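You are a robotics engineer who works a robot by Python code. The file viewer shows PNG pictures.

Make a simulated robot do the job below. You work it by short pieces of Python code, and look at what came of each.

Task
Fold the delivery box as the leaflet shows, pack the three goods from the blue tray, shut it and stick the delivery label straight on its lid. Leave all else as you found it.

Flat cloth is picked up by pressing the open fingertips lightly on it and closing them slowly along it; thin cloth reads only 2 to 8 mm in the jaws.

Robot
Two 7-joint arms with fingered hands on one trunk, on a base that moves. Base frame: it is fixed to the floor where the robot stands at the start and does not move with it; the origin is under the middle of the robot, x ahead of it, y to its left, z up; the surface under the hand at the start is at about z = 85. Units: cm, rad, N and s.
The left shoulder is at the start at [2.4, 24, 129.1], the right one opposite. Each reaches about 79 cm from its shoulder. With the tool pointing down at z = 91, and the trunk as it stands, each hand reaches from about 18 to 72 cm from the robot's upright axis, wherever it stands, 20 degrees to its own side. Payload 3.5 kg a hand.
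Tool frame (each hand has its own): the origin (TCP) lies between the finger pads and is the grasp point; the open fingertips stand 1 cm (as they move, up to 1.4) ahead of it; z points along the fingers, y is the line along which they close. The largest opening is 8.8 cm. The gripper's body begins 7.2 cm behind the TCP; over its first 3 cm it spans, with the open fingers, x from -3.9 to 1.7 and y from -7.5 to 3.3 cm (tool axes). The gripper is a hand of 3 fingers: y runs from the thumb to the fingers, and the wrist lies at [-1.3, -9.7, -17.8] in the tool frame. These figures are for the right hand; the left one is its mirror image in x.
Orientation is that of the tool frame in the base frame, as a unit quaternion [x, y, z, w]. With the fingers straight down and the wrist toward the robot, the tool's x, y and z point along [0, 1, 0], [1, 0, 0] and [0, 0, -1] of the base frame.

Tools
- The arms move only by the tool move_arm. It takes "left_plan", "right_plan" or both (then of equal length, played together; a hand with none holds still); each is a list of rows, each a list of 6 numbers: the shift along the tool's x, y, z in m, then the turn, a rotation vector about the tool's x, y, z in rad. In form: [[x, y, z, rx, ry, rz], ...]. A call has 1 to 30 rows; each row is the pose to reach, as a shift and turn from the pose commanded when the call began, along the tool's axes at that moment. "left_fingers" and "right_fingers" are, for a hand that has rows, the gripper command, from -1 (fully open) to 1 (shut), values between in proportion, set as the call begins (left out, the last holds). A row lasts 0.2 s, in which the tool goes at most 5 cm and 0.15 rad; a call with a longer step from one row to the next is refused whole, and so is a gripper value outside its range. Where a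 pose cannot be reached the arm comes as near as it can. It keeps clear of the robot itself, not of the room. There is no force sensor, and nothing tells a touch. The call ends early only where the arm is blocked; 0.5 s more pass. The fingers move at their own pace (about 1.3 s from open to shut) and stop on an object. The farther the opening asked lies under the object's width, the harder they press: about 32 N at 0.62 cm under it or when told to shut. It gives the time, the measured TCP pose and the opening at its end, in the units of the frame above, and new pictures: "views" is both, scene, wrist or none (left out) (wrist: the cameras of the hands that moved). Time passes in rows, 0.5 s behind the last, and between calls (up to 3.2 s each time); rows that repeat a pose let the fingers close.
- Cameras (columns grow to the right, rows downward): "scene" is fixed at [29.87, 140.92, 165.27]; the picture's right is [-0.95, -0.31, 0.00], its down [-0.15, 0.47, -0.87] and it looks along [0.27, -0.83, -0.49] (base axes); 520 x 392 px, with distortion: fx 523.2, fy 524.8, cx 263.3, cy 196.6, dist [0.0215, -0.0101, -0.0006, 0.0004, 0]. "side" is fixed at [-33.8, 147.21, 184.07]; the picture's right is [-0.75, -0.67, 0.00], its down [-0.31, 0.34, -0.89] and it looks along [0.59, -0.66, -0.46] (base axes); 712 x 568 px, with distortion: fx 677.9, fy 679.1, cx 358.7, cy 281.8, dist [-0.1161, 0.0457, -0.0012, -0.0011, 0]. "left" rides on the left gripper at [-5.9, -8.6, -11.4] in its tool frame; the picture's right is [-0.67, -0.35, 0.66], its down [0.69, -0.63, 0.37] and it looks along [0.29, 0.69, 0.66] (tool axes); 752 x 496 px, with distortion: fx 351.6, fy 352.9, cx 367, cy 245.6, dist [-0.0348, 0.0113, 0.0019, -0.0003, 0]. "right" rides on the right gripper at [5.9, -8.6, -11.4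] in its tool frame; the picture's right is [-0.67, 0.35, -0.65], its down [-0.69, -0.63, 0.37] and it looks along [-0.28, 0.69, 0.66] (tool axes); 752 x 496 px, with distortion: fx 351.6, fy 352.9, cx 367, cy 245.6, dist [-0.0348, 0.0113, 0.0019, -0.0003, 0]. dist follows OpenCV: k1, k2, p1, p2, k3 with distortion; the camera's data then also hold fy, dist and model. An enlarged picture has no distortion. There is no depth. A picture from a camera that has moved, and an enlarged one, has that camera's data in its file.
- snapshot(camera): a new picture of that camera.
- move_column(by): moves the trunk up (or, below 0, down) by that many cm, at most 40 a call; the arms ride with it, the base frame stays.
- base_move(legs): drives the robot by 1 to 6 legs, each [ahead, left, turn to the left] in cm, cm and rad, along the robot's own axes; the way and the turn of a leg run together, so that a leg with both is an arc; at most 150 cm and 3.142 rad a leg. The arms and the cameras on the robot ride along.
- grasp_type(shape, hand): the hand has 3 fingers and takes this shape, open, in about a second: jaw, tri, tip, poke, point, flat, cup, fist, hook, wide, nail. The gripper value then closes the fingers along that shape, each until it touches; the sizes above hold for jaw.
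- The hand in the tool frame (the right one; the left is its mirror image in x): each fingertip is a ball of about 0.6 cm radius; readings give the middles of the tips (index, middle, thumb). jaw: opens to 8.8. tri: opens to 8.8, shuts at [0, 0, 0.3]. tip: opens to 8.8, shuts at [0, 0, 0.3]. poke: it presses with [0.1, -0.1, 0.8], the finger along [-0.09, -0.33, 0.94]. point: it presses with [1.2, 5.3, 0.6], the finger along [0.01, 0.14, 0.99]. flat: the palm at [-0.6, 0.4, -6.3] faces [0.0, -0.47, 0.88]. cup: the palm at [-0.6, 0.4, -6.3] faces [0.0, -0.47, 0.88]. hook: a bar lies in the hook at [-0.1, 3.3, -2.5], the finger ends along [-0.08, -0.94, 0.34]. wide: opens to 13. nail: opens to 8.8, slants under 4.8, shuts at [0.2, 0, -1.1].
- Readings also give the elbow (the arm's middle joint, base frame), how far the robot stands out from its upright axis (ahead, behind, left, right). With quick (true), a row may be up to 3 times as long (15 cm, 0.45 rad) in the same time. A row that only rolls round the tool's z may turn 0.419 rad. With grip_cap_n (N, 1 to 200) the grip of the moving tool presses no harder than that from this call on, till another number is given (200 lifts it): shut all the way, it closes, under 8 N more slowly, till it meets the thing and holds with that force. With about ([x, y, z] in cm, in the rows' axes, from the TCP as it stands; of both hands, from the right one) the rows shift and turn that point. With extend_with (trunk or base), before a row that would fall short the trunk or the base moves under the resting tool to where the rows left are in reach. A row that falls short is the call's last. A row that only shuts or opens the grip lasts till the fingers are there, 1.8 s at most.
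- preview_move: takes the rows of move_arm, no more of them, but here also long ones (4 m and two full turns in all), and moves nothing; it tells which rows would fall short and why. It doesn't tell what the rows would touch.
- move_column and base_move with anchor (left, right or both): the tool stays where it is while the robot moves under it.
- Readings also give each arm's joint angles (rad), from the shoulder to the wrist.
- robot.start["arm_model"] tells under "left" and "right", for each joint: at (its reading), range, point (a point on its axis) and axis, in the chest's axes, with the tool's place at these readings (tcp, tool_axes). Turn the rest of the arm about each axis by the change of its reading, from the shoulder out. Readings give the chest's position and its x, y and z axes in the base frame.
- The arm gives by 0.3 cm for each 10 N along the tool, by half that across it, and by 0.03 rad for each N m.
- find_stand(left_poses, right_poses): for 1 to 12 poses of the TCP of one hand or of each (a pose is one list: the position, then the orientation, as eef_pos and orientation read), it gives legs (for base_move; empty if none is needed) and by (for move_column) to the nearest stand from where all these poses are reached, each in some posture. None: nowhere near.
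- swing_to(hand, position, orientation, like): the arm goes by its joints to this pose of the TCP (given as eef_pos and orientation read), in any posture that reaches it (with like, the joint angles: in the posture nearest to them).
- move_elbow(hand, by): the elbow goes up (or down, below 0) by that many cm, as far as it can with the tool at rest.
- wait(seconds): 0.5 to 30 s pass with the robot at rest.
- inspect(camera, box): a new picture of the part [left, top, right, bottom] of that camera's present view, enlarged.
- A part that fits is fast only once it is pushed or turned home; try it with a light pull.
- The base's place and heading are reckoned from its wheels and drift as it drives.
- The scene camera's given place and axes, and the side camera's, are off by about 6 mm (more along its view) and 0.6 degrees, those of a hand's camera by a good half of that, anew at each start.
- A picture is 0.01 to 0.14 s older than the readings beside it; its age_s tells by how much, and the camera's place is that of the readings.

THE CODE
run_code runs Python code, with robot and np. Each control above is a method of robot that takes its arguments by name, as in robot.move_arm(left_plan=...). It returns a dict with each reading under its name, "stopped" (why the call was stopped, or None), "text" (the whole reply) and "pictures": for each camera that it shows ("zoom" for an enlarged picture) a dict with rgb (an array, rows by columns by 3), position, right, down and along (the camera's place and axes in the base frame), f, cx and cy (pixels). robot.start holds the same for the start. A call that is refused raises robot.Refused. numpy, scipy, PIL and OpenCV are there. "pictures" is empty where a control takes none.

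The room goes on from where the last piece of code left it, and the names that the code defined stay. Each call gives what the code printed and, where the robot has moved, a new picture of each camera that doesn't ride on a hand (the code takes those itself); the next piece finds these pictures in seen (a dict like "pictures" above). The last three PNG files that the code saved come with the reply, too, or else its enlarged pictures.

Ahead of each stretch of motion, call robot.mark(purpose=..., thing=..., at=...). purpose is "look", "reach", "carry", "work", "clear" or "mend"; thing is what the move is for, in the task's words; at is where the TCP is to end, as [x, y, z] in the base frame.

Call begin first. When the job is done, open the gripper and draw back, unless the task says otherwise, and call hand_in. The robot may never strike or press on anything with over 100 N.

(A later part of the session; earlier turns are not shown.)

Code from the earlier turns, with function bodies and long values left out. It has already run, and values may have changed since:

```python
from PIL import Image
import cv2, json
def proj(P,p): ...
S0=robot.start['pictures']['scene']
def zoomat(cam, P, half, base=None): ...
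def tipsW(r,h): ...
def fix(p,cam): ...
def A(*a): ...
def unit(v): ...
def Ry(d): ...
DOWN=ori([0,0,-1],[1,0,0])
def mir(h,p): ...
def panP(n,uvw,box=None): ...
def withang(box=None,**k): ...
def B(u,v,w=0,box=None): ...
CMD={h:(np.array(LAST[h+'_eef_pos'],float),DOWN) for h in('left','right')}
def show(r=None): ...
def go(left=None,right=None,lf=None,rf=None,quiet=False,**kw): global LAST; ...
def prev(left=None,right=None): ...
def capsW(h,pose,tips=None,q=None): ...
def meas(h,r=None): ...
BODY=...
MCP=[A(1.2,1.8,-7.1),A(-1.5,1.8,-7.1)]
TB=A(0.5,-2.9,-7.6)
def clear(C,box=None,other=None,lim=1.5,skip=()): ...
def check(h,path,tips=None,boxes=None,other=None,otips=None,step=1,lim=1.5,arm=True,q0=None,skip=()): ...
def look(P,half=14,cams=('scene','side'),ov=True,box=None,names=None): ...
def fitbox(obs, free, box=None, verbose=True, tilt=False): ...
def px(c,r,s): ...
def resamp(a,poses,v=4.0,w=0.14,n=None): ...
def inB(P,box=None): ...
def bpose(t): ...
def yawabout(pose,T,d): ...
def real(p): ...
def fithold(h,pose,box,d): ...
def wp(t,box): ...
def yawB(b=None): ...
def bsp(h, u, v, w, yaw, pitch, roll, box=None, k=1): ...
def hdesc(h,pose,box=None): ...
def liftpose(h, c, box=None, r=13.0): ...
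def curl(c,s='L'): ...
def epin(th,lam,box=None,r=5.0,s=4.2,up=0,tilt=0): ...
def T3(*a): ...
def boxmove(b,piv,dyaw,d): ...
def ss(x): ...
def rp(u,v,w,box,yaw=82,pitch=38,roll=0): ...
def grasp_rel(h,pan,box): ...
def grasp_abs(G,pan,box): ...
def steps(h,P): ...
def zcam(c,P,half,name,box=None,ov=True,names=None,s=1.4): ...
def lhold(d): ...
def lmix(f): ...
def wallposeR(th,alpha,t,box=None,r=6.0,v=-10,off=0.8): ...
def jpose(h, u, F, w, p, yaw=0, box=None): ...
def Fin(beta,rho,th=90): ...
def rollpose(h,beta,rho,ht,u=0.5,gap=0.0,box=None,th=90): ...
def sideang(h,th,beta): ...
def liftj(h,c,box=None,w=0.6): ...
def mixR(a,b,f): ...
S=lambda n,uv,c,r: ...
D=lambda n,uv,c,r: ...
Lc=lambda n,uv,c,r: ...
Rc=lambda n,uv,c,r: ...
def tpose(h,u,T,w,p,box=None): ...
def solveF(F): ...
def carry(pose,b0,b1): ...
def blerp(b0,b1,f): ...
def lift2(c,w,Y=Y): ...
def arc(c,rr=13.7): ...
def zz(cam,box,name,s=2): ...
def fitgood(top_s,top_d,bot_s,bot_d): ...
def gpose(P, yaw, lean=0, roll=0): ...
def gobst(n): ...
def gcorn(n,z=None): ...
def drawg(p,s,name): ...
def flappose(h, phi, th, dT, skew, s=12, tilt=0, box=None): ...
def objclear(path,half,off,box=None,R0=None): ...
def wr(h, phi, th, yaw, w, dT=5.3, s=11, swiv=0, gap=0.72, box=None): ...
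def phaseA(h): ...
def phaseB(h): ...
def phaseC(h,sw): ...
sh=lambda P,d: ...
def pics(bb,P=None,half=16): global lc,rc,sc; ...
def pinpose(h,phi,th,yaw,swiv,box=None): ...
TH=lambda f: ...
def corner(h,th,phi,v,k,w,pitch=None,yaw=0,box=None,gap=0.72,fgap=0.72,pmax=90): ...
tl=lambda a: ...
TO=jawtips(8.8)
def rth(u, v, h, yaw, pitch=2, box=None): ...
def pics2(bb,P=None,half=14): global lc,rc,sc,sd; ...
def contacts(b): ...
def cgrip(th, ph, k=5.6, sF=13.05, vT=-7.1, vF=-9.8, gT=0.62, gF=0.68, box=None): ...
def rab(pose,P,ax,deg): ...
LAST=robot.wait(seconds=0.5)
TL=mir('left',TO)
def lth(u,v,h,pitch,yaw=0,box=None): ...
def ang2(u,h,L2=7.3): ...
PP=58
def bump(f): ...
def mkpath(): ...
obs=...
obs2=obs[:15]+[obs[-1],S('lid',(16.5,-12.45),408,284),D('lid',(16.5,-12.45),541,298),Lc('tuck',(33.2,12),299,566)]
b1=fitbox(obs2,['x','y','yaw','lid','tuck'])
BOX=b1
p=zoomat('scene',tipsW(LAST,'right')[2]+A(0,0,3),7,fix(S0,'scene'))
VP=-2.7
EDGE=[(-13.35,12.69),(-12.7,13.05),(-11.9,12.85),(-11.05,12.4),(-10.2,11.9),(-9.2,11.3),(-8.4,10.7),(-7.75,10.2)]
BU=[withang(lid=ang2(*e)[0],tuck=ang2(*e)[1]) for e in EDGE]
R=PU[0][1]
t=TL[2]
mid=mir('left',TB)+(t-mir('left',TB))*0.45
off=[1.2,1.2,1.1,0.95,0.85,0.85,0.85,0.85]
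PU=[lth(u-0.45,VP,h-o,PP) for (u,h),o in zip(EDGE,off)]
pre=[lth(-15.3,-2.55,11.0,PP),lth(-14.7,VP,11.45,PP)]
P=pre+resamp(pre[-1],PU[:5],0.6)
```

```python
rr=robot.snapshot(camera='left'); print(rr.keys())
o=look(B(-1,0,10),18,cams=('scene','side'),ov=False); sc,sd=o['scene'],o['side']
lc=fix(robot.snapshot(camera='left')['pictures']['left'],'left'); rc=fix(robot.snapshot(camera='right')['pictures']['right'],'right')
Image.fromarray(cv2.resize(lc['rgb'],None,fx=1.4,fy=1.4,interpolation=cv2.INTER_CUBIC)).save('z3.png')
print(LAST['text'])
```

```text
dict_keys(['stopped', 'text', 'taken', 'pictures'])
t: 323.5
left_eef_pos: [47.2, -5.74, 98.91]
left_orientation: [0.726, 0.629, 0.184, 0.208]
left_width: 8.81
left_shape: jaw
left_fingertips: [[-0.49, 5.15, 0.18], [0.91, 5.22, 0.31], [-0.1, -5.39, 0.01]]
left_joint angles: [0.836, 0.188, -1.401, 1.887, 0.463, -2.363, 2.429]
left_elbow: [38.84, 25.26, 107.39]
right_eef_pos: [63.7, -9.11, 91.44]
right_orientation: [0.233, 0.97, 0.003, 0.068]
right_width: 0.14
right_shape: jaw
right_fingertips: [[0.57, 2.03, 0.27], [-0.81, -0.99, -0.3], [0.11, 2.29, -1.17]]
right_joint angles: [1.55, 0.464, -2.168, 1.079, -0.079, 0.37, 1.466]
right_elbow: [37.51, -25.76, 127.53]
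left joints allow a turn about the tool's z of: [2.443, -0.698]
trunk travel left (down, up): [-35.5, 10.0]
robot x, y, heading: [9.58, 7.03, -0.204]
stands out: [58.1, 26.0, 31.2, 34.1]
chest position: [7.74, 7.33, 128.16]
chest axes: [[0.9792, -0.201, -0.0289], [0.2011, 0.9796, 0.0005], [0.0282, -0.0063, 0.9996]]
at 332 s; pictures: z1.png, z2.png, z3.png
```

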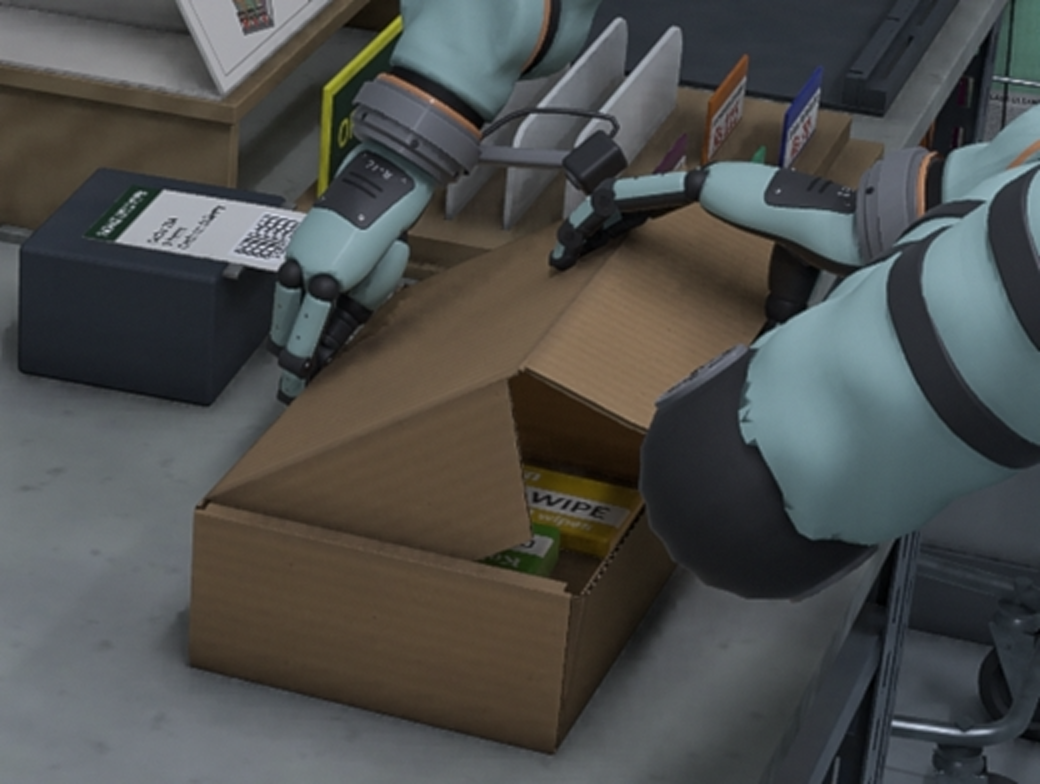

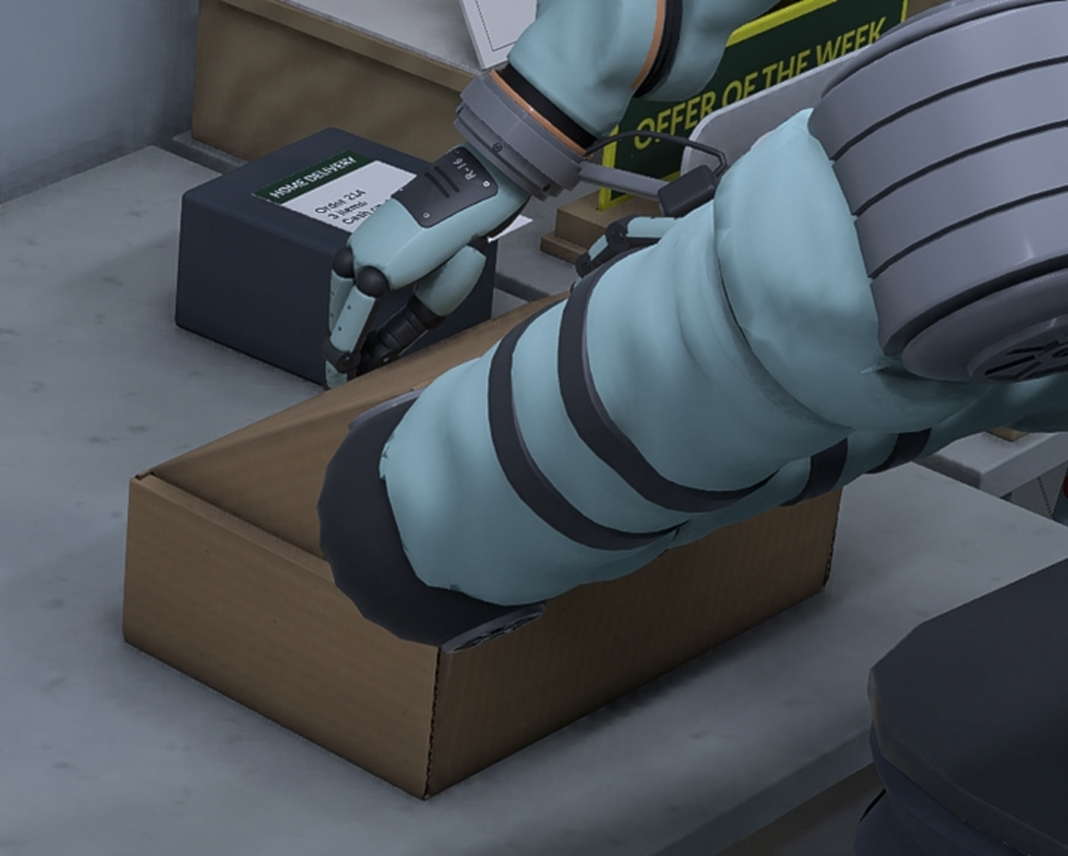

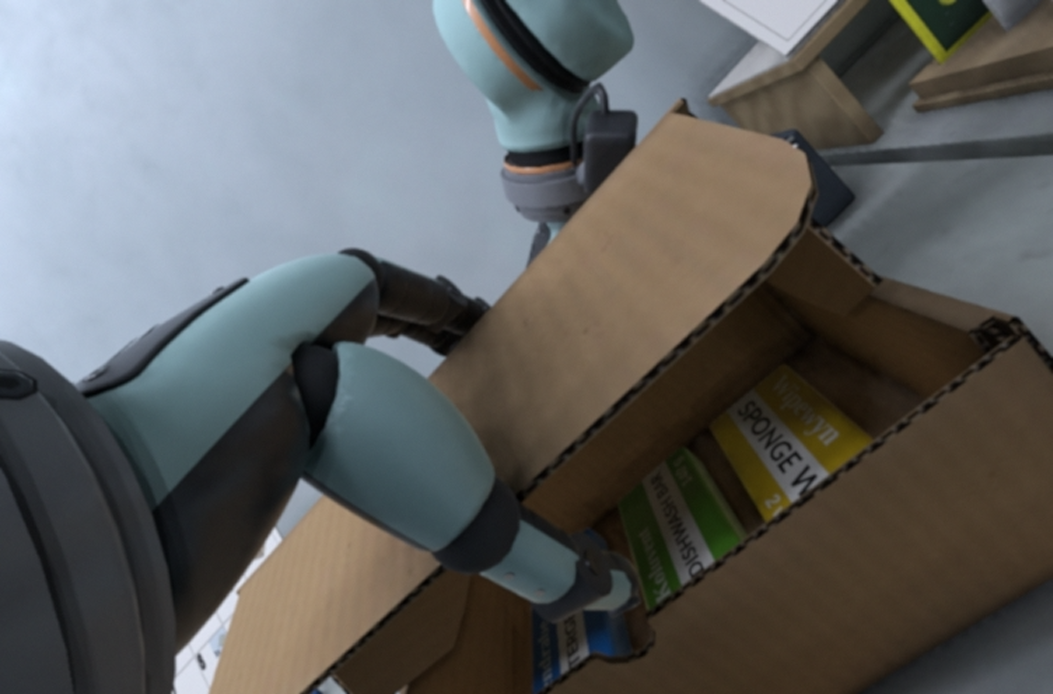

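```python
obs=[S('floor',(8.55,13.5),191,663),S('floor',(-8.55,13.5),554,753),S('outL',(8.65,21.45),196,510),S('tuck',(33.2,12),525,369),S('flL',(30,19.4),532,541),
D('floor',(8.55,13.5),124,640),D('floor',(-8.55,13.5),426,799),D('outL',(8.65,21.45),130,480),D('floor',(-8.55,-13.5),825,590),D('front',(-16.4,13.25),440,648),
Lc('front',(-16.4,-13.25),1017,318),Lc('tuck',(33.2,-12),675,111),Lc('tuck',(38.6,-12),786,140),Lc('tuck',(40,-11.4),805,153),Lc('tuck',(33.2,12),239,592)]
b1=fitbox(obs,['x','y','yaw','lid','tuck'])
b2=fitbox(obs,['x','y','z','yaw','pitch','roll','lid','tuck'])
for b in(b1,b2):
    print('edge',inB(panP('tuck',[40.5,-3,0],b),b).round(2),'crease',inB(panP('tuck',[33.2,-3,0],b),b).round(2)); print(inB(tipsW(LAST,'left'),b).round(2),inB(tipsW(LAST,'right'),b).round(2))
    print(clear(capsW('left',meas('left')),b,lim=3)); print(clear(capsW('right',meas('right')),b,lim=3))
pics2(b1,B(-1,0,10),18)
print(TB,MCP,BODY)
```

```text
p [54.93 -4.02 85.05] ypr [-6.99  0.    0.  ] {'front': np.float64(86.0), 'back': 87.5, 'beL': 92, 'lid': np.float64(59.4), 'beR': np.float64(93.8), 'tuck': np.float64(45.1), 'feL': np.float64(90.6), 'feR': np.float64(94.8), 'outL': 90, 'topL': 90.0, 'inL': 90.0, 'outR': 90, 'topR': 90.0, 'inR': 90.0, 'flL': 87, 'flR': 89} 
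res [ 0.1   0.13  0.05 -0.    0.05  0.03 -0.17  0.06 -0.26  0.09  0.08  0.01 -0.06 -0.01  0.12 -0.03 -0.14 -0.13  0.56 -0.42  0.04  0.52 -0.08  0.19 -0.02 -0.2
  0.02  0.16  0.12 -0.13]
p [55.   -4.12 85.09] ypr [-6.96 -0.62 -0.4 ] {'front': np.float64(86.0), 'back': 87.5, 'beL': 92, 'lid': np.float64(59.0), 'beR': np.float64(93.8), 'tuck': np.float64(46.0), 'feL': np.float64(90.6), 'feR': np.float64(94.8), 'outL': 90, 'topL': 90.0, 'inL': 90.0, 'outR': 90, 'topR': 90.0, 'inR': 90.0, 'flL': 87, 'flR': 89} 
res [ 0.06  0.04 -0.01  0.06  0.06 -0.01 -0.13  0.1  -0.24  0.11  0.08 -0.08 -0.07  0.05  0.14 -0.07 -0.16 -0.23  0.58 -0.31  0.05  0.47 -0.18  0.1  -0.04 -0.21
  0.02  0.18  0.1  -0.06]
edge [-12.23  -3.    15.57] crease [-5.09 -3.   17.07]
[[ -3.02  -3.24  16.45]
 [ -2.86  -1.84  16.39]
 [-12.01  -2.64  10.98]] [[ 9.53 -1.89  6.12]
 [ 9.71 -5.19  6.76]
 [ 9.85 -1.78  7.62]]
lid:-0.1(index3) tuck:-0.5(thumb1)
back:-0.1(index2) lid:-0.1(index2) tuck:2.3(body) flR:1.2(body)
edge [-12.16  -3.    15.56] crease [-5.04 -3.   17.15]
[[ -2.93  -3.26  16.42]
 [ -2.77  -1.86  16.37]
 [-11.98  -2.62  11.05]] [[ 9.5  -1.84  5.97]
 [ 9.69 -5.15  6.58]
 [ 9.84 -1.75  7.46]]
lid:-0.1(index3) tuck:-0.5(thumb1)
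back:-0.1(index2) lid:-0.1(index2) tuck:2.4(body) flR:1.1(body)
[ 0.5 -2.9 -7.6] [array([ 1.2,  1.8, -7.1]), array([-1.5,  1.8, -7.1])] [([-1.3, -9.7, -17.8], [-1.3, -9.7, -17.8], 5.0), ([-1.3, -8.0, -15.5], [-1.3, -6.2, -13.1], 3.8), ([-1.3, -4.3, -10.4], [-1.5, 1.0, -7.5], 1.3), ([0.5, -4.3, -10.4], [1.0, 1.0, -7.4], 1.3), ([-1.3, -5.4, -12.0], [-1.3, -5.0, -11.4], 2.9), ([5.6, -8.8, -12.0], [5.6, -8.8, -12.0], 2.2), ([2, -7.5, -13], [5.6, -8.8, -12.0], 1.3)]
at 337 s; pictures: z1.png, z2.png, z3.png
```

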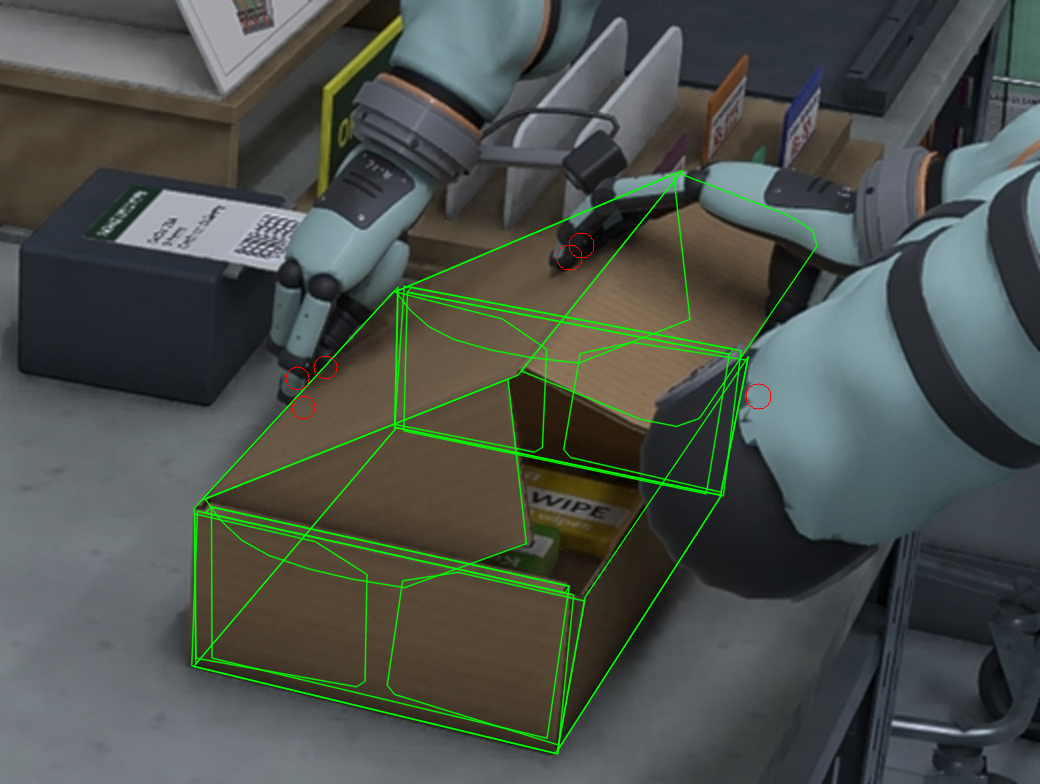

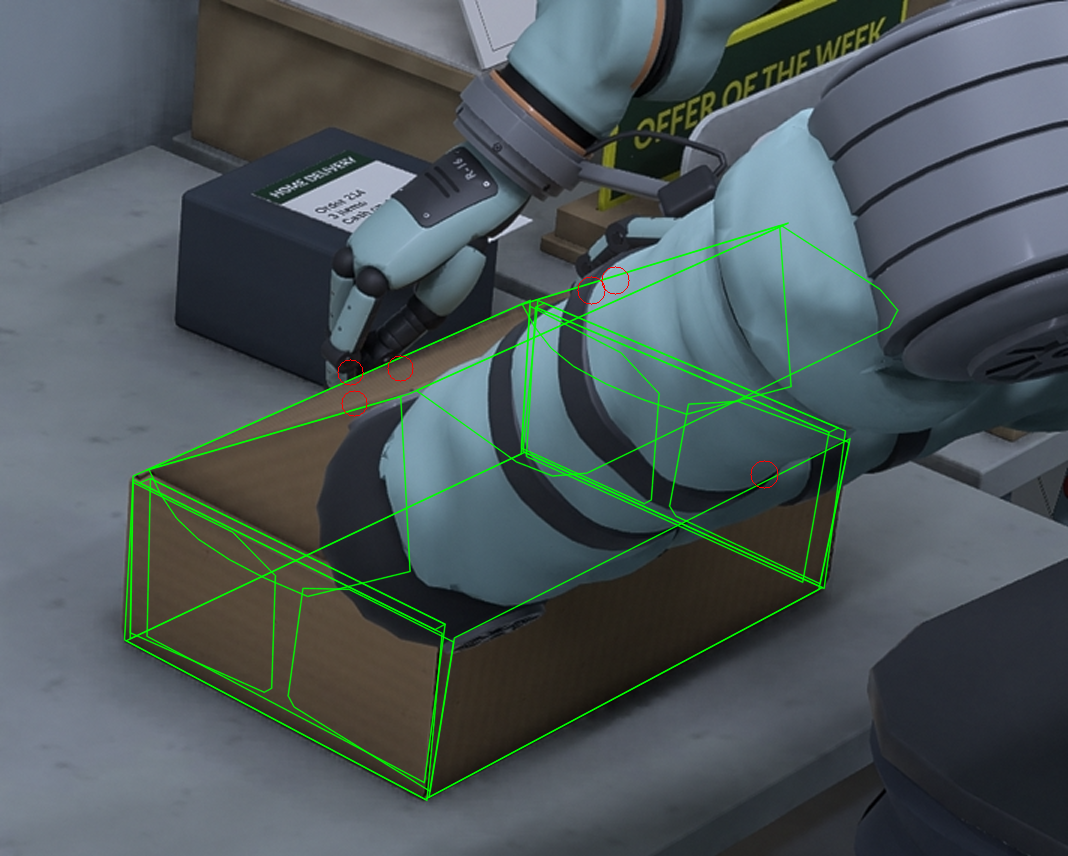

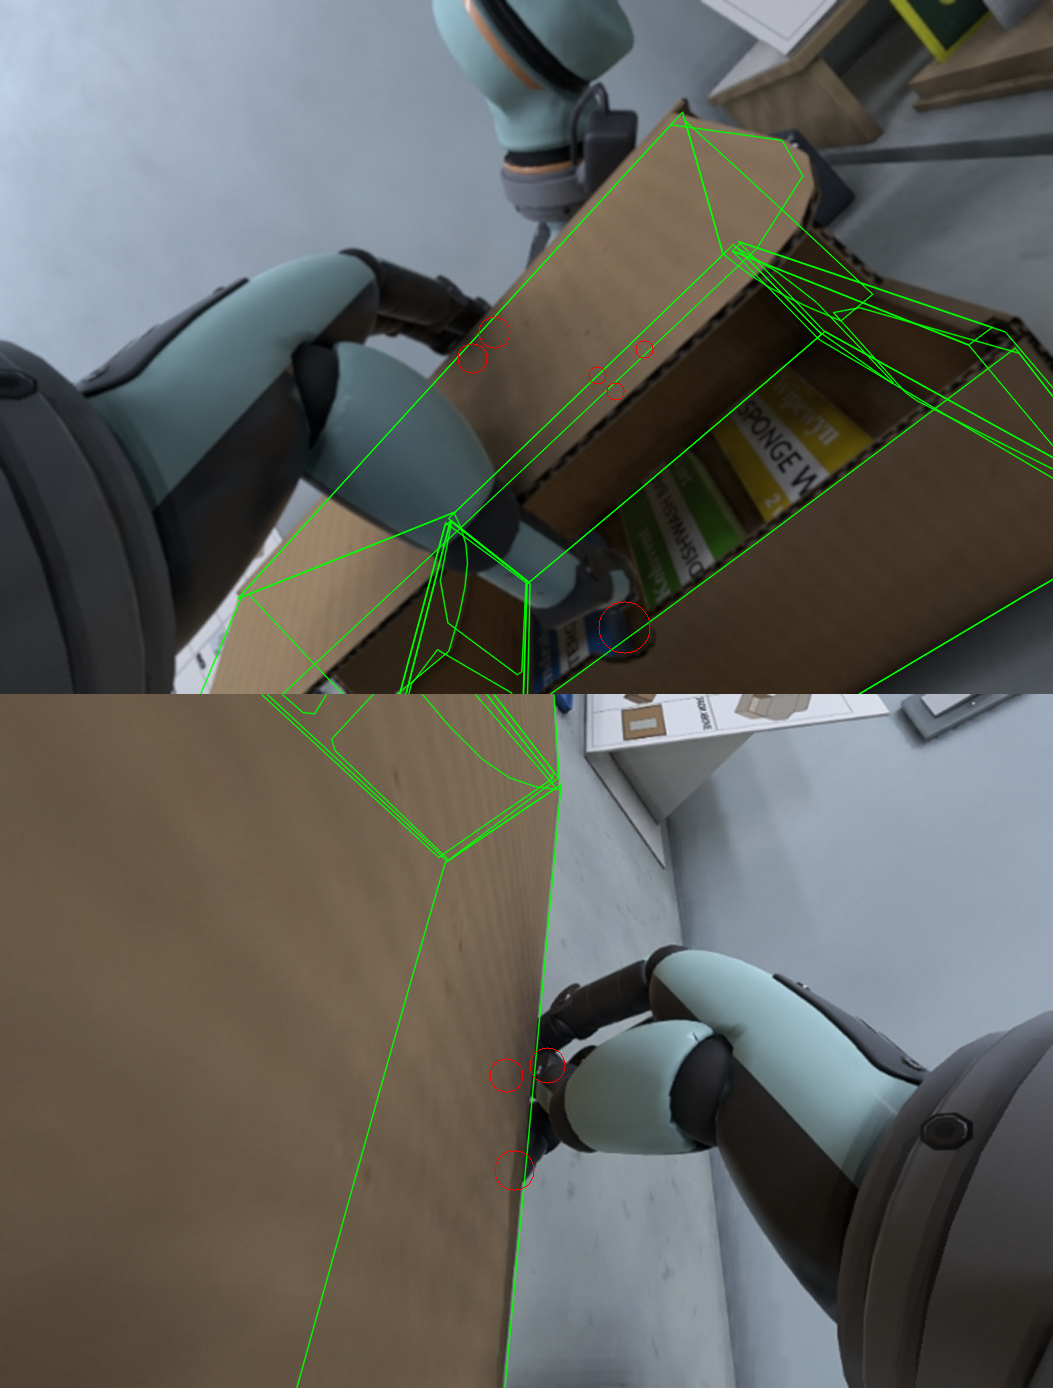

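```python
def fit_tuck(b,pix,cam,L=40.6):
    # tuck angle that puts the free edge on these pixels
    def res(x):
        bb=withang(b,tuck=x[0]); E=proj(np.array([panP('tuck',[L,v,0],bb) for v in np.linspace(-10,10,201)]),cam)
        return [np.linalg.norm(E-np.array(q),axis=1).min() for q in pix]
    xs=np.arange(20,120,0.25); e=[np.sum(np.square(res([x]))) for x in xs]; x=xs[int(np.argmin(e))]
    return x,np.round(res([x]),1)
BOX=b1
x,e=fit_tuck(BOX,[px(760,268,1.4),px(520,494,1.4),px(345,652,1.4)],lc); print(x,e)
BOX=withang(BOX,tuck=x); print('edge',inB(panP('tuck',[40.5,-3,0])).round(2))
VP=-2.6
F0=CMD['left'][0]+CMD['left'][1].apply(TL[:2].mean(0)); print(inB(F0))
def lfg(u,v,h,pitch):
    R=BOX['R']*Ry(pitch-90)*DOWN; return B(u,v,h)-R.apply(TL[:2].mean(0)),R
u0,v0,h0=inB(F0)
RO=[lfg(u0-d,v0,h0+e,p) for p,d,e in((60,.25,.25),(65,.35,.4),(70,.4,.45),(75,.4,.5),(80,.4,.5),(85,.35,.5),(90,.2,.55),(93,0,.6))]
for p,R in RO: print(inB(p+R.apply(TL[2])).round(2),end=' ')
print()
check('left',RO,TO,withang(tuck=44),[meas('right')],None,lim=2)
print(steps('left',RO)); r=prev(RO)
```

```text
47.75 [1.7 1.5 0.7]
edge [-12.15  -3.    15.23]
[-2.72 -2.5  16.13]
[-11.82  -2.72  11.61] [-12.3   -2.72  12.54] [-12.67  -2.72  13.41] [-12.91  -2.72  14.31] [-13.07  -2.72  15.17] [-13.11  -2.72  16.04] [-12.97  -2.72  16.97] [-12.75  -2.72  17.54] 
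0 [47.2 -5.8 99.3] lid:-0.1(index3) tuck:-0.7(thumb1)
1 [46.9 -5.8 99.8] lid:-0.1(index3) tuck:-0.3(thumb2)
2 [ 46.7  -5.7 100.3] lid:-0.0(index3) tuck:-0.3(thumb2)
3 [ 46.6  -5.7 100.7] lid:-0.0(index3) tuck:-0.2(thumb2)
4 [ 46.5  -5.7 101.2] lid:0.0(index3) tuck:-0.1(thumb2)
5 [ 46.6  -5.7 101.6] lid:0.0(index3) tuck:0.1(thumb2)
6 [ 46.7  -5.7 102.1] lid:0.2(middle3) tuck:0.7(thumb2)
7 [ 47.   -5.8 102.4] lid:0.3(middle3) tuck:1.1(thumb2)
q [ 0.74  0.   -0.82  1.85  1.11 -2.64  2.19]
(np.float64(0.6155453377457545), np.float64(0.08726646259971664))
every row is in reach
left fingertips at the last pose, as now bent (base frame): [[51.6, -6.9, 101.9], [52.0, -5.5, 101.7], [42.3, -5.3, 102.5]]
at 339 s; pictures: scene, side
```

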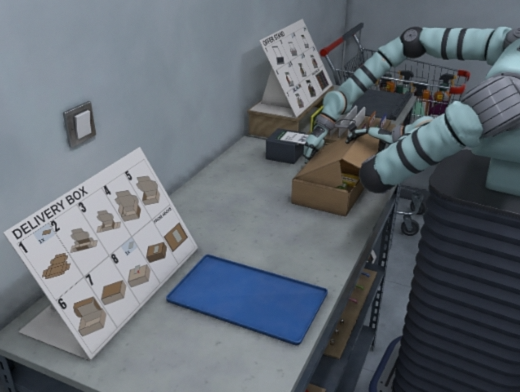

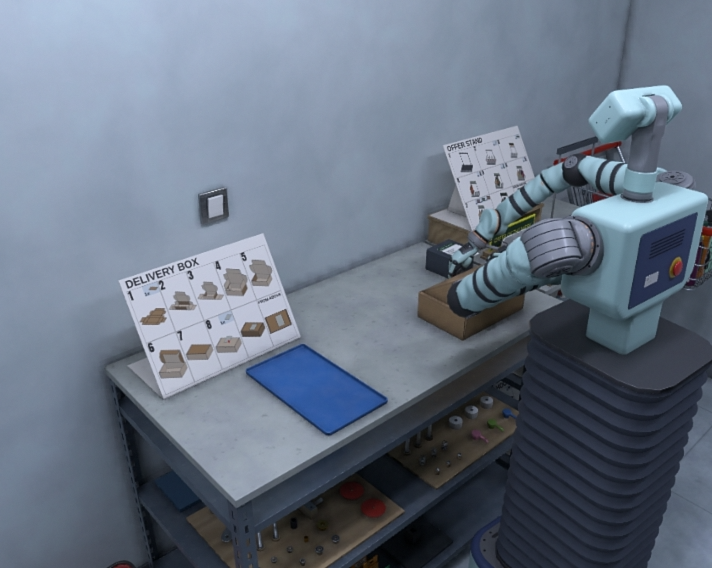

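```python
RO=[lfg(u0-d,v0,h0+e,p) for p,d,e in((59,.7,.55),(63,1.15,.9),(69,1.25,1.0),(75,1.2,1.0),(81,1.0,.9),(87,.7,.8),(91,.1,.75),(92,-.8,.65))]
for p,R in RO: print(inB(p+R.apply(TL[2])).round(2),end=' ')
print()
check('left',RO,TO,withang(tuck=43),[meas('right')],None,lim=2)
r=prev(RO)
if 'every row' in r['text']:
    robot.mark(purpose='work',thing='delivery box: bring the thumb onto the tuck',at=list(RO[-1][0]))
    go(RO)
    pics2(withang(tuck=43),B(-1,0,10),18)
    print(inB(tipsW(LAST,'left')).round(2),inB(tipsW(LAST,'right')).round(2))
```

```text
[-12.19  -2.72  11.75] [-12.96  -2.72  12.73] [-13.46  -2.72  13.8 ] [-13.71  -2.72  14.81] [-13.69  -2.72  15.74] [-13.47  -2.72  16.69] [-12.87  -2.72  17.34] [-11.96  -2.72  17.42] 
0 [46.8 -5.7 99.5] lid:-0.1(index3) tuck:-0.3(thumb1)
1 [ 46.2  -5.7 100.1] lid:-0.1(index3) tuck:0.4(index3)
2 [ 45.9  -5.6 100.7] lid:-0.0(index3) tuck:0.4(index3)
3 [ 45.8  -5.6 101.2] lid:-0.0(index3) tuck:0.4(index3)
4 [ 45.9  -5.6 101.7] lid:0.0(index3) tuck:0.6(thumb2)
5 [ 46.2  -5.7 102.1] lid:0.1(middle3) tuck:0.7(thumb2)
6 [ 46.8  -5.8 102.4] lid:0.4(middle3) tuck:0.9(thumb2)
7 [ 47.7  -5.9 102.4] lid:0.8(middle3) tuck:0.8(thumb2)
q [ 0.75  0.01 -0.82  1.83  1.06 -2.58  2.14]
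every row is in reach
left fingertips at the last pose, as now bent (base frame): [[52.4, -7.0, 102.0], [52.8, -5.6, 101.9], [43.1, -5.4, 102.4]]
left [ 47.27  -5.97 102.72] err [-0.47 -0.11  0.35] rot [ 0.09 -0.3  -0.56] w 7.54 elb [35.54, 20.99, 105.93] q [ 0.73 -0.02 -0.81  1.85  1.05 -2.63  2.14] 
   tips [[-0.56, 4.2, 0.43], [1.0, 5.01, 0.25], [-0.28, -4.96, 0.0]]
right [63.88 -9.14 91.55] err [ 0.02 -0.39  0.2 ] rot [-0.25  0.01 -0.46] w 0.15 elb [37.43, -25.69, 127.44] q [ 1.55  0.46 -2.17  1.07 -0.08  0.38  1.47] 
   tips [[0.43, 1.98, 0.28], [-0.81, -0.99, -0.3], [0.01, 2.3, -1.11]]
t 343.6 stopped None chest [7.58, 7.52, 128.1] base [9.57, 7.03, -0.204]
[[ -3.18  -3.47  17.11]
 [ -2.35  -1.92  17.27]
 [-12.32  -3.1   17.82]] [[ 9.84 -1.99  6.24]
 [ 9.88 -5.2   6.87]
 [10.15 -1.82  7.69]]
at 347 s; pictures: scene, side, z1.png, z2.png, z3.png
```

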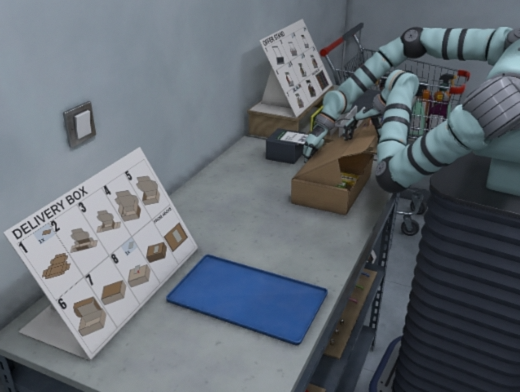

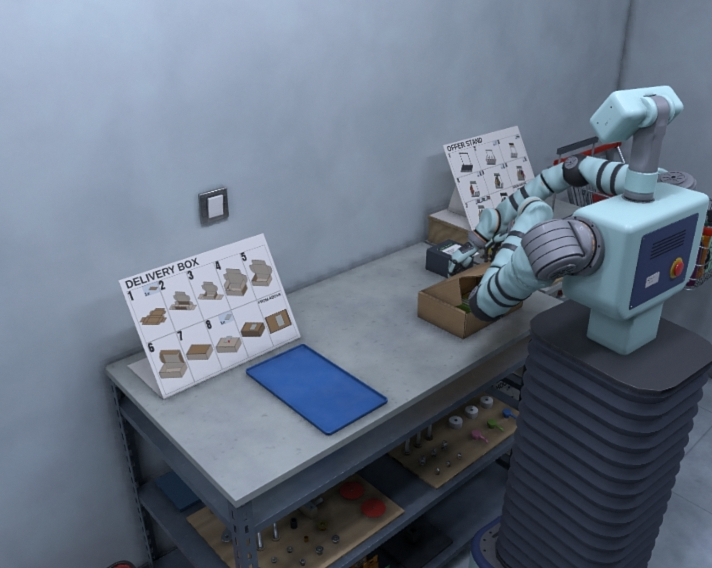

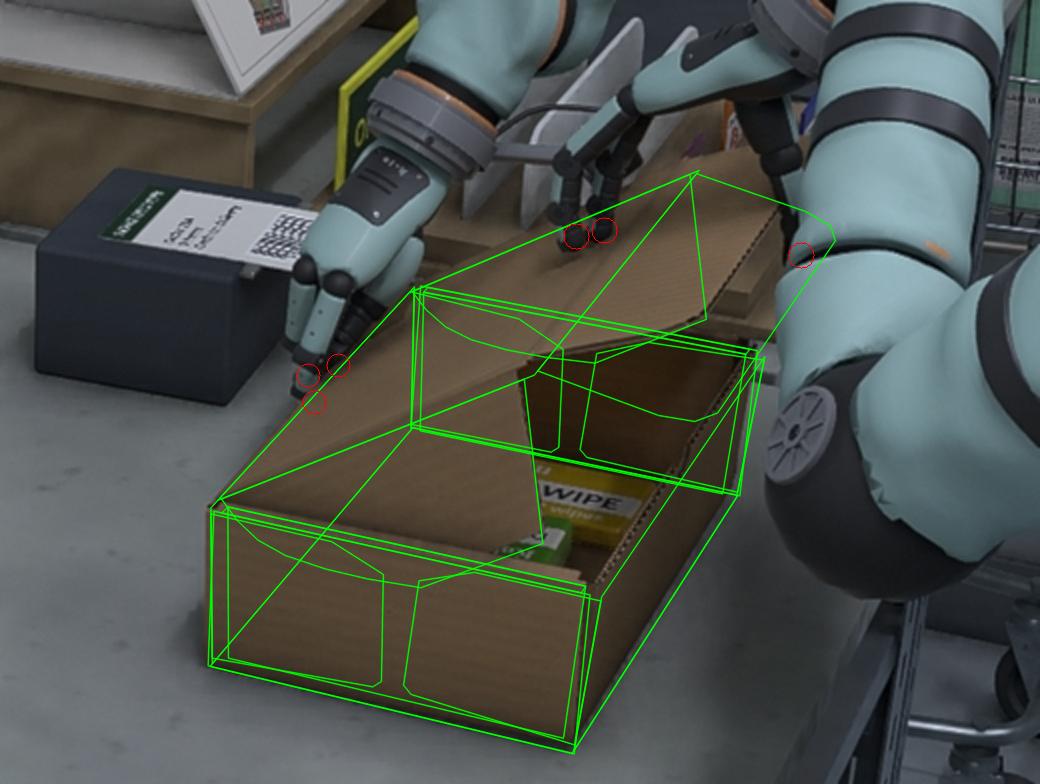

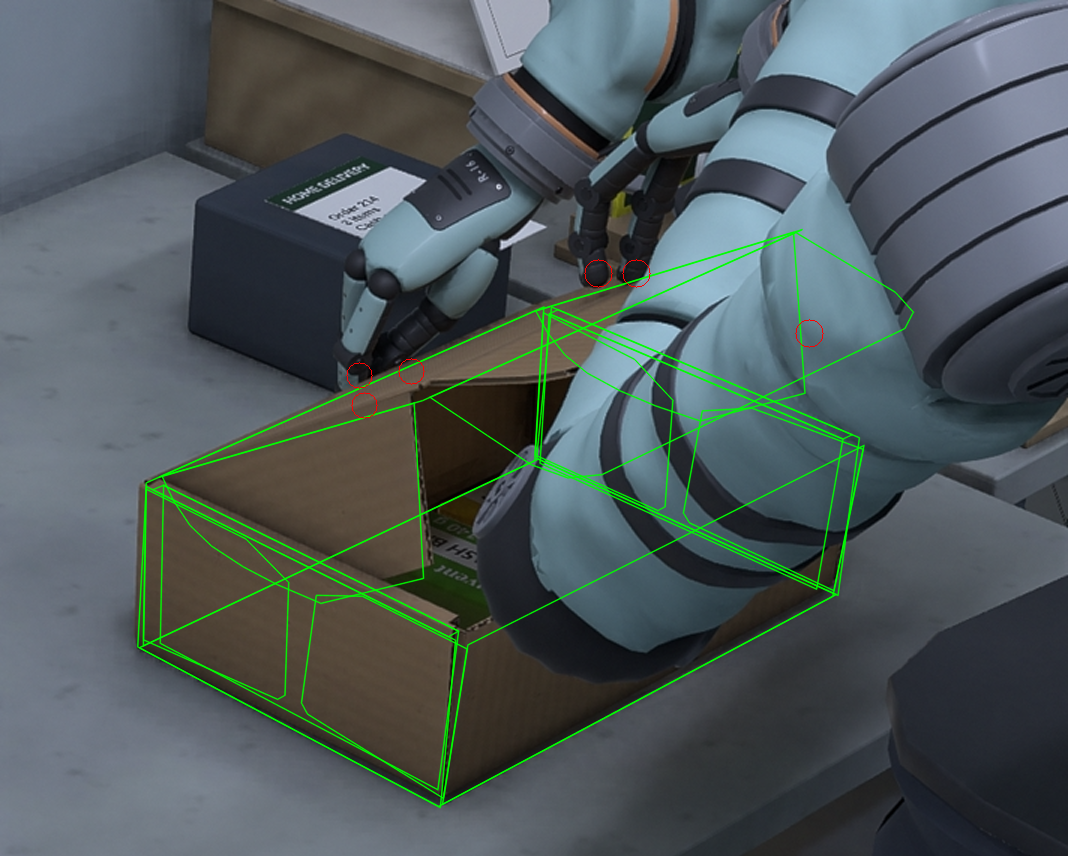

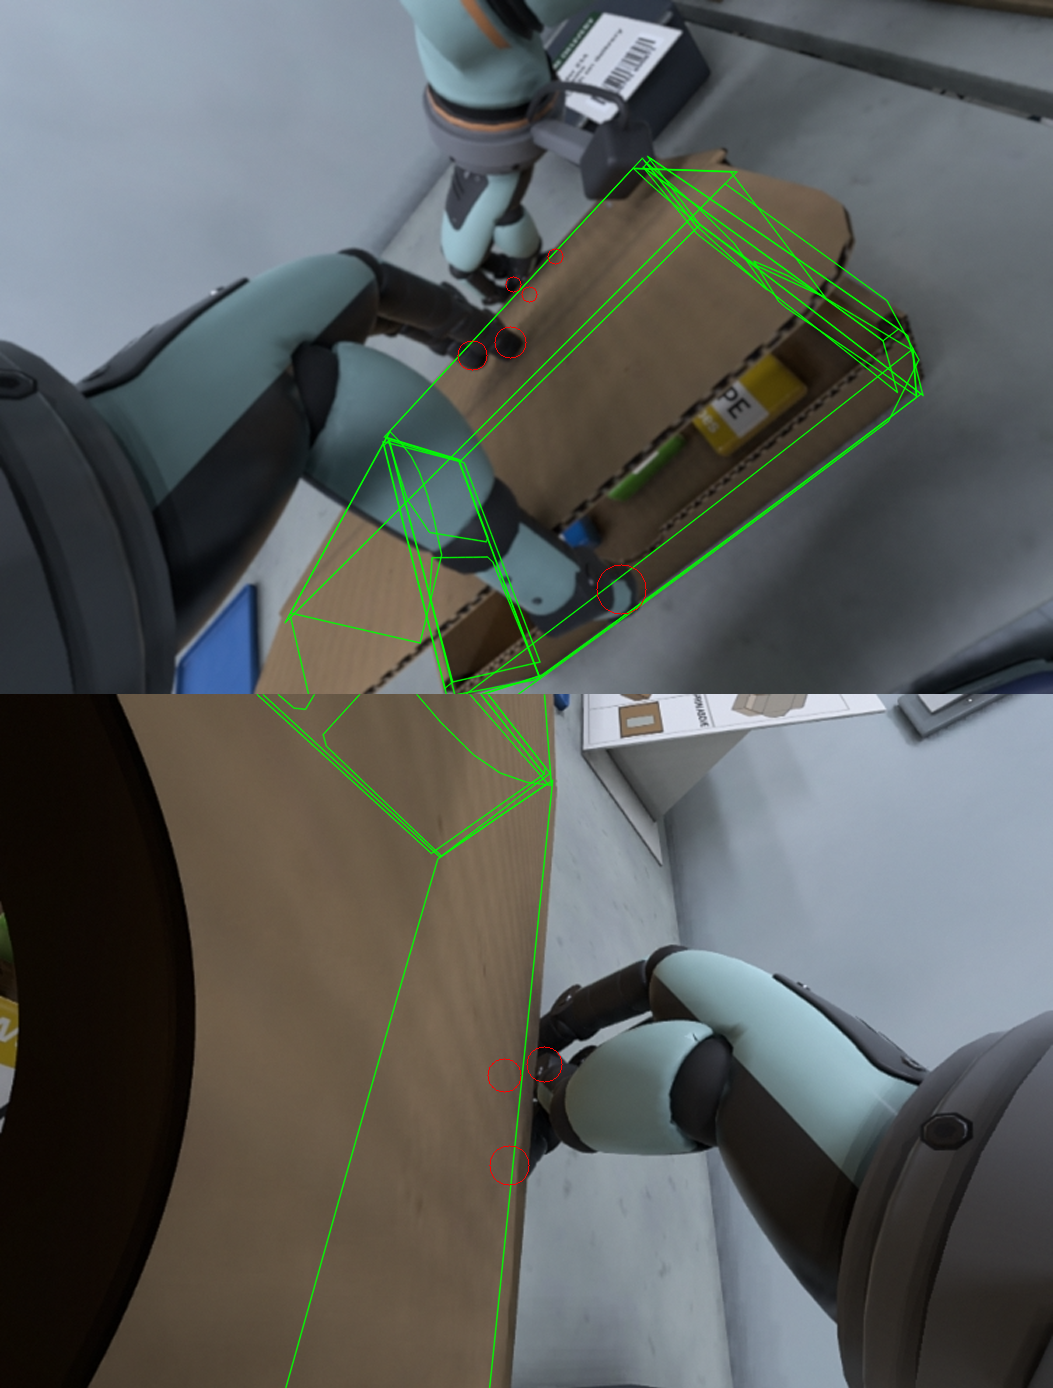

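```python
robot.mark(purpose='mend',thing='delivery box: let go of the tuck',at=list(CMD['left'][0]))
r=robot.grasp_type(shape='wide',hand='left'); LAST=r; show()
pics2(withang(tuck=35,lid=57),B(-1,0,11),18)
print(inB(tipsW(LAST,'left')).round(2),inB(tipsW(LAST,'right')).round(2))
```

```text
left [ 47.65  -5.9  102.29] err [-0.09 -0.04 -0.08] rot [ 0.21  0.26 -0.56] w 12.82 elb [35.52, 20.86, 106.27] q [ 0.73 -0.01 -0.81  1.84  1.06 -2.62  2.14] 
   tips [[-0.52, 7.03, -1.24], [1.01, 7.09, -1.05], [-0.2, -7.12, -1.35]]
right [63.87 -9.12 91.51] err [ 0.01 -0.37  0.16] rot [-0.34  0.74 -0.11] w 0.15 elb [37.9, -25.67, 127.87] q [ 1.56  0.46 -2.17  1.08 -0.08  0.38  1.48] 
   tips [[0.43, 1.98, 0.28], [-0.81, -0.99, -0.3], [0.01, 2.3, -1.11]]
t 348.3 stopped None chest [7.85, 7.26, 127.92] base [9.59, 7.03, -0.204]
[[  0.08  -3.34  18.2 ]
 [  0.14  -1.81  18.01]
 [-14.05  -2.89  18.87]] [[ 9.81 -1.97  6.19]
 [ 9.88 -5.18  6.83]
 [10.14 -1.8   7.63]]
at 348 s; pictures: scene, side, z1.png, z2.png, z3.png
```

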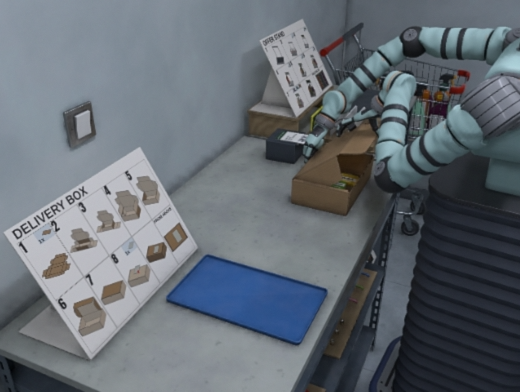

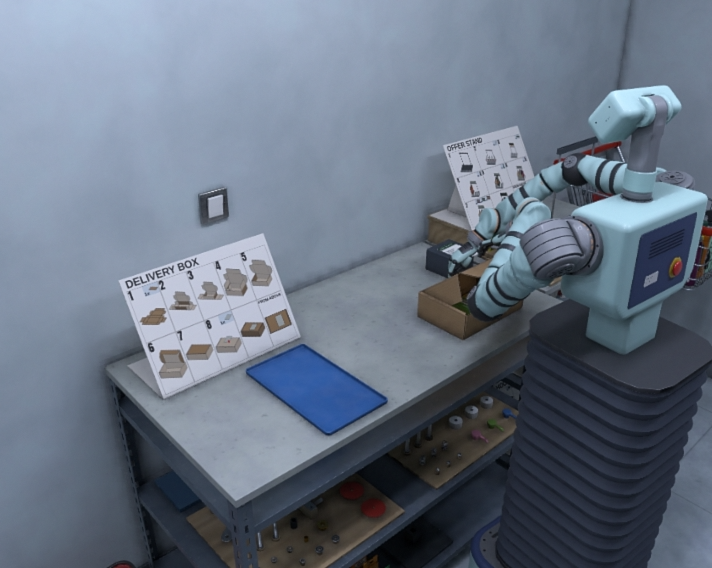

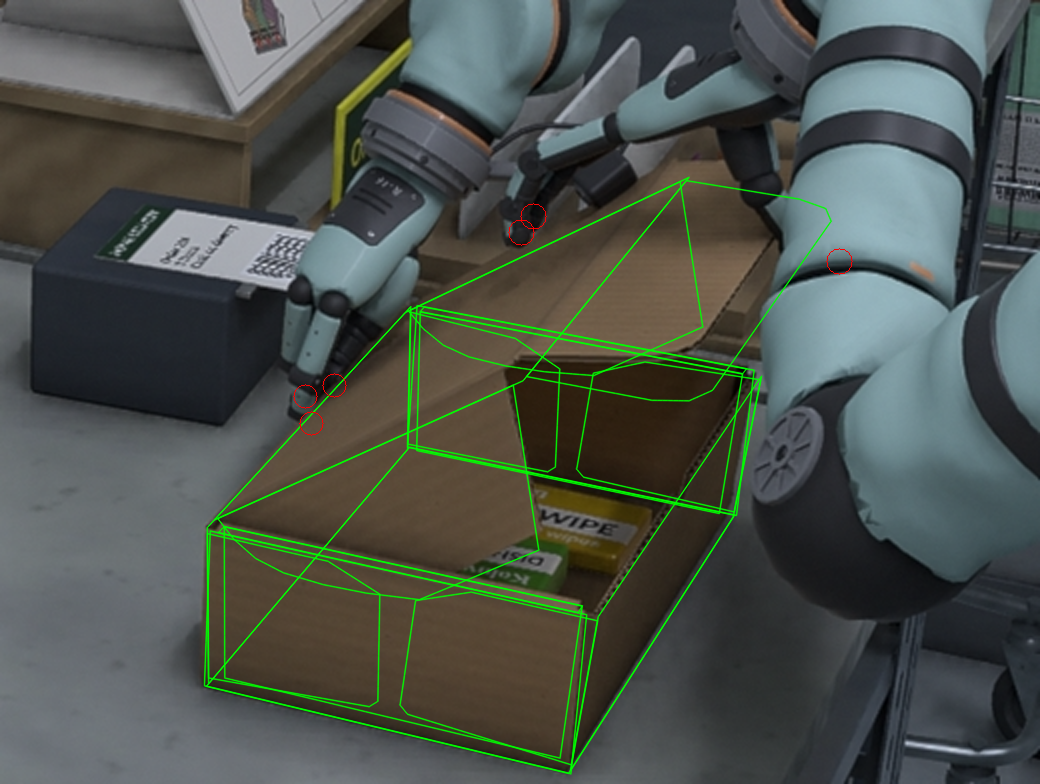

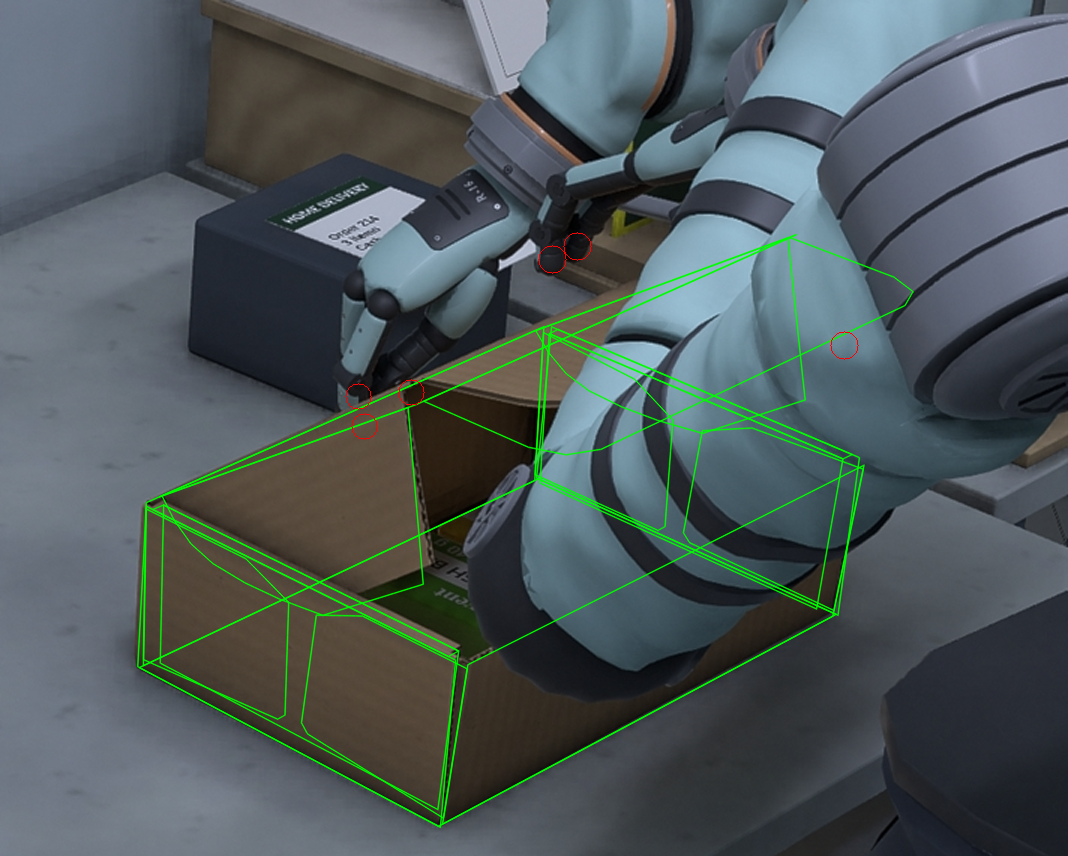

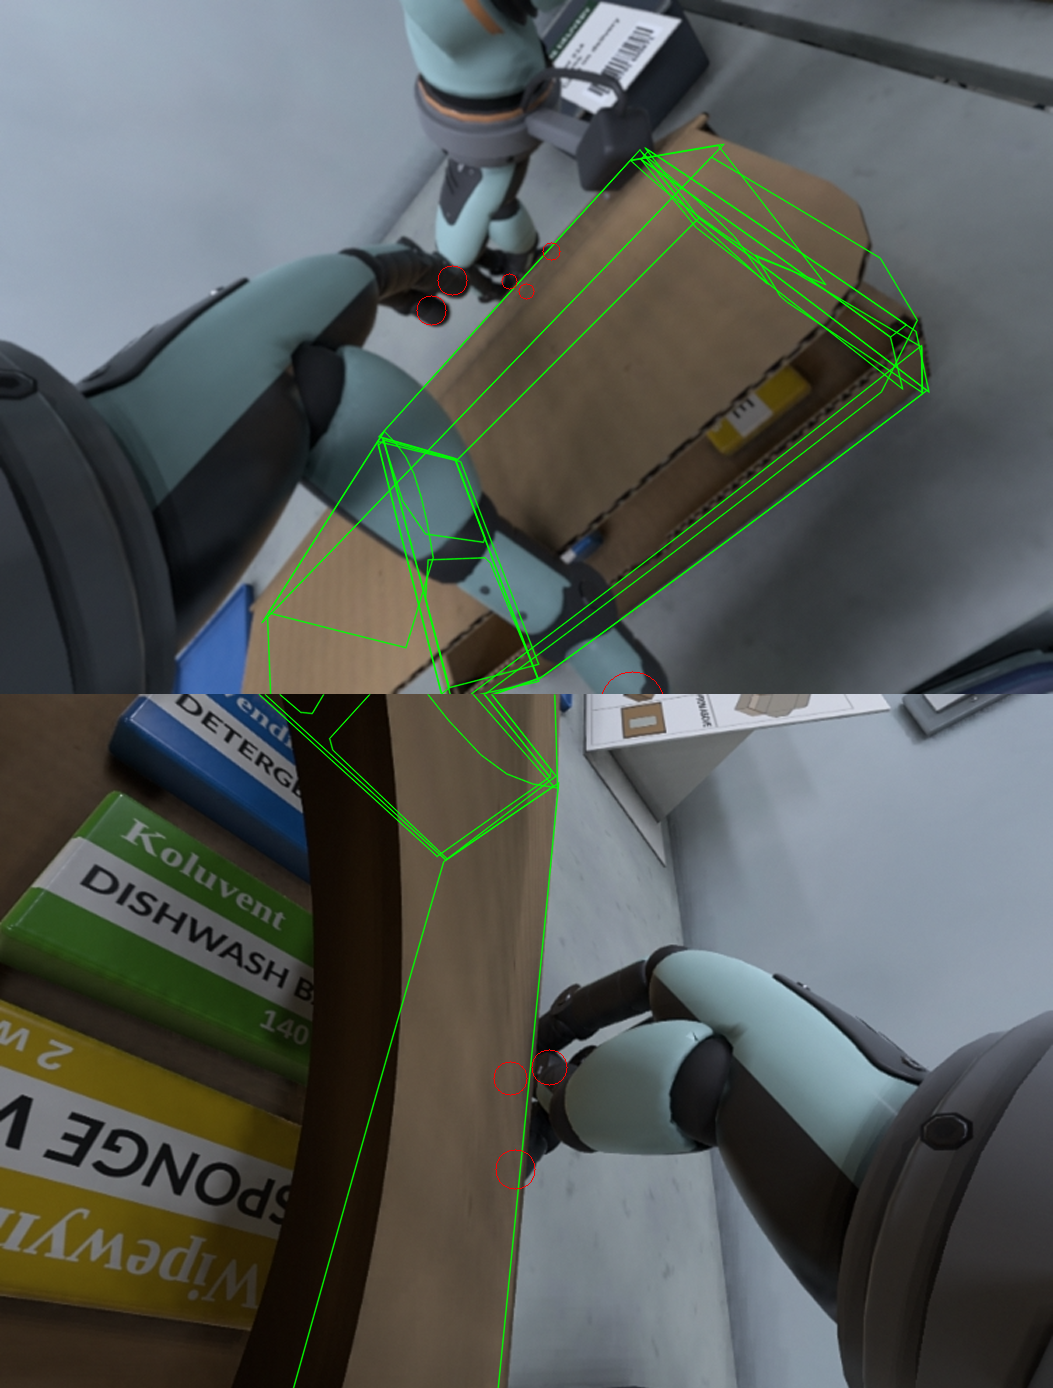

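```python
def clean(P=None,half=18):
    global sc,sd,lc,rc
    o=look(B(-1,0,11) if P is None else P,half,cams=('scene','side'),ov=False); sc,sd=o['scene'],o['side']
    lc=fix(robot.snapshot(camera='left')['pictures']['left'],'left'); rc=fix(robot.snapshot(camera='right')['pictures']['right'],'right')
    Image.fromarray(np.vstack([cv2.resize(p['rgb'],None,fx=1.4,fy=1.4,interpolation=cv2.INTER_CUBIC) for p in(lc,rc)])).save('z3.png')
Rc2=lambda n,uv,c,r:Rc(n,uv,c,r-694)
clean()
```

```text
at 348 s; pictures: z1.png, z2.png, z3.png
```

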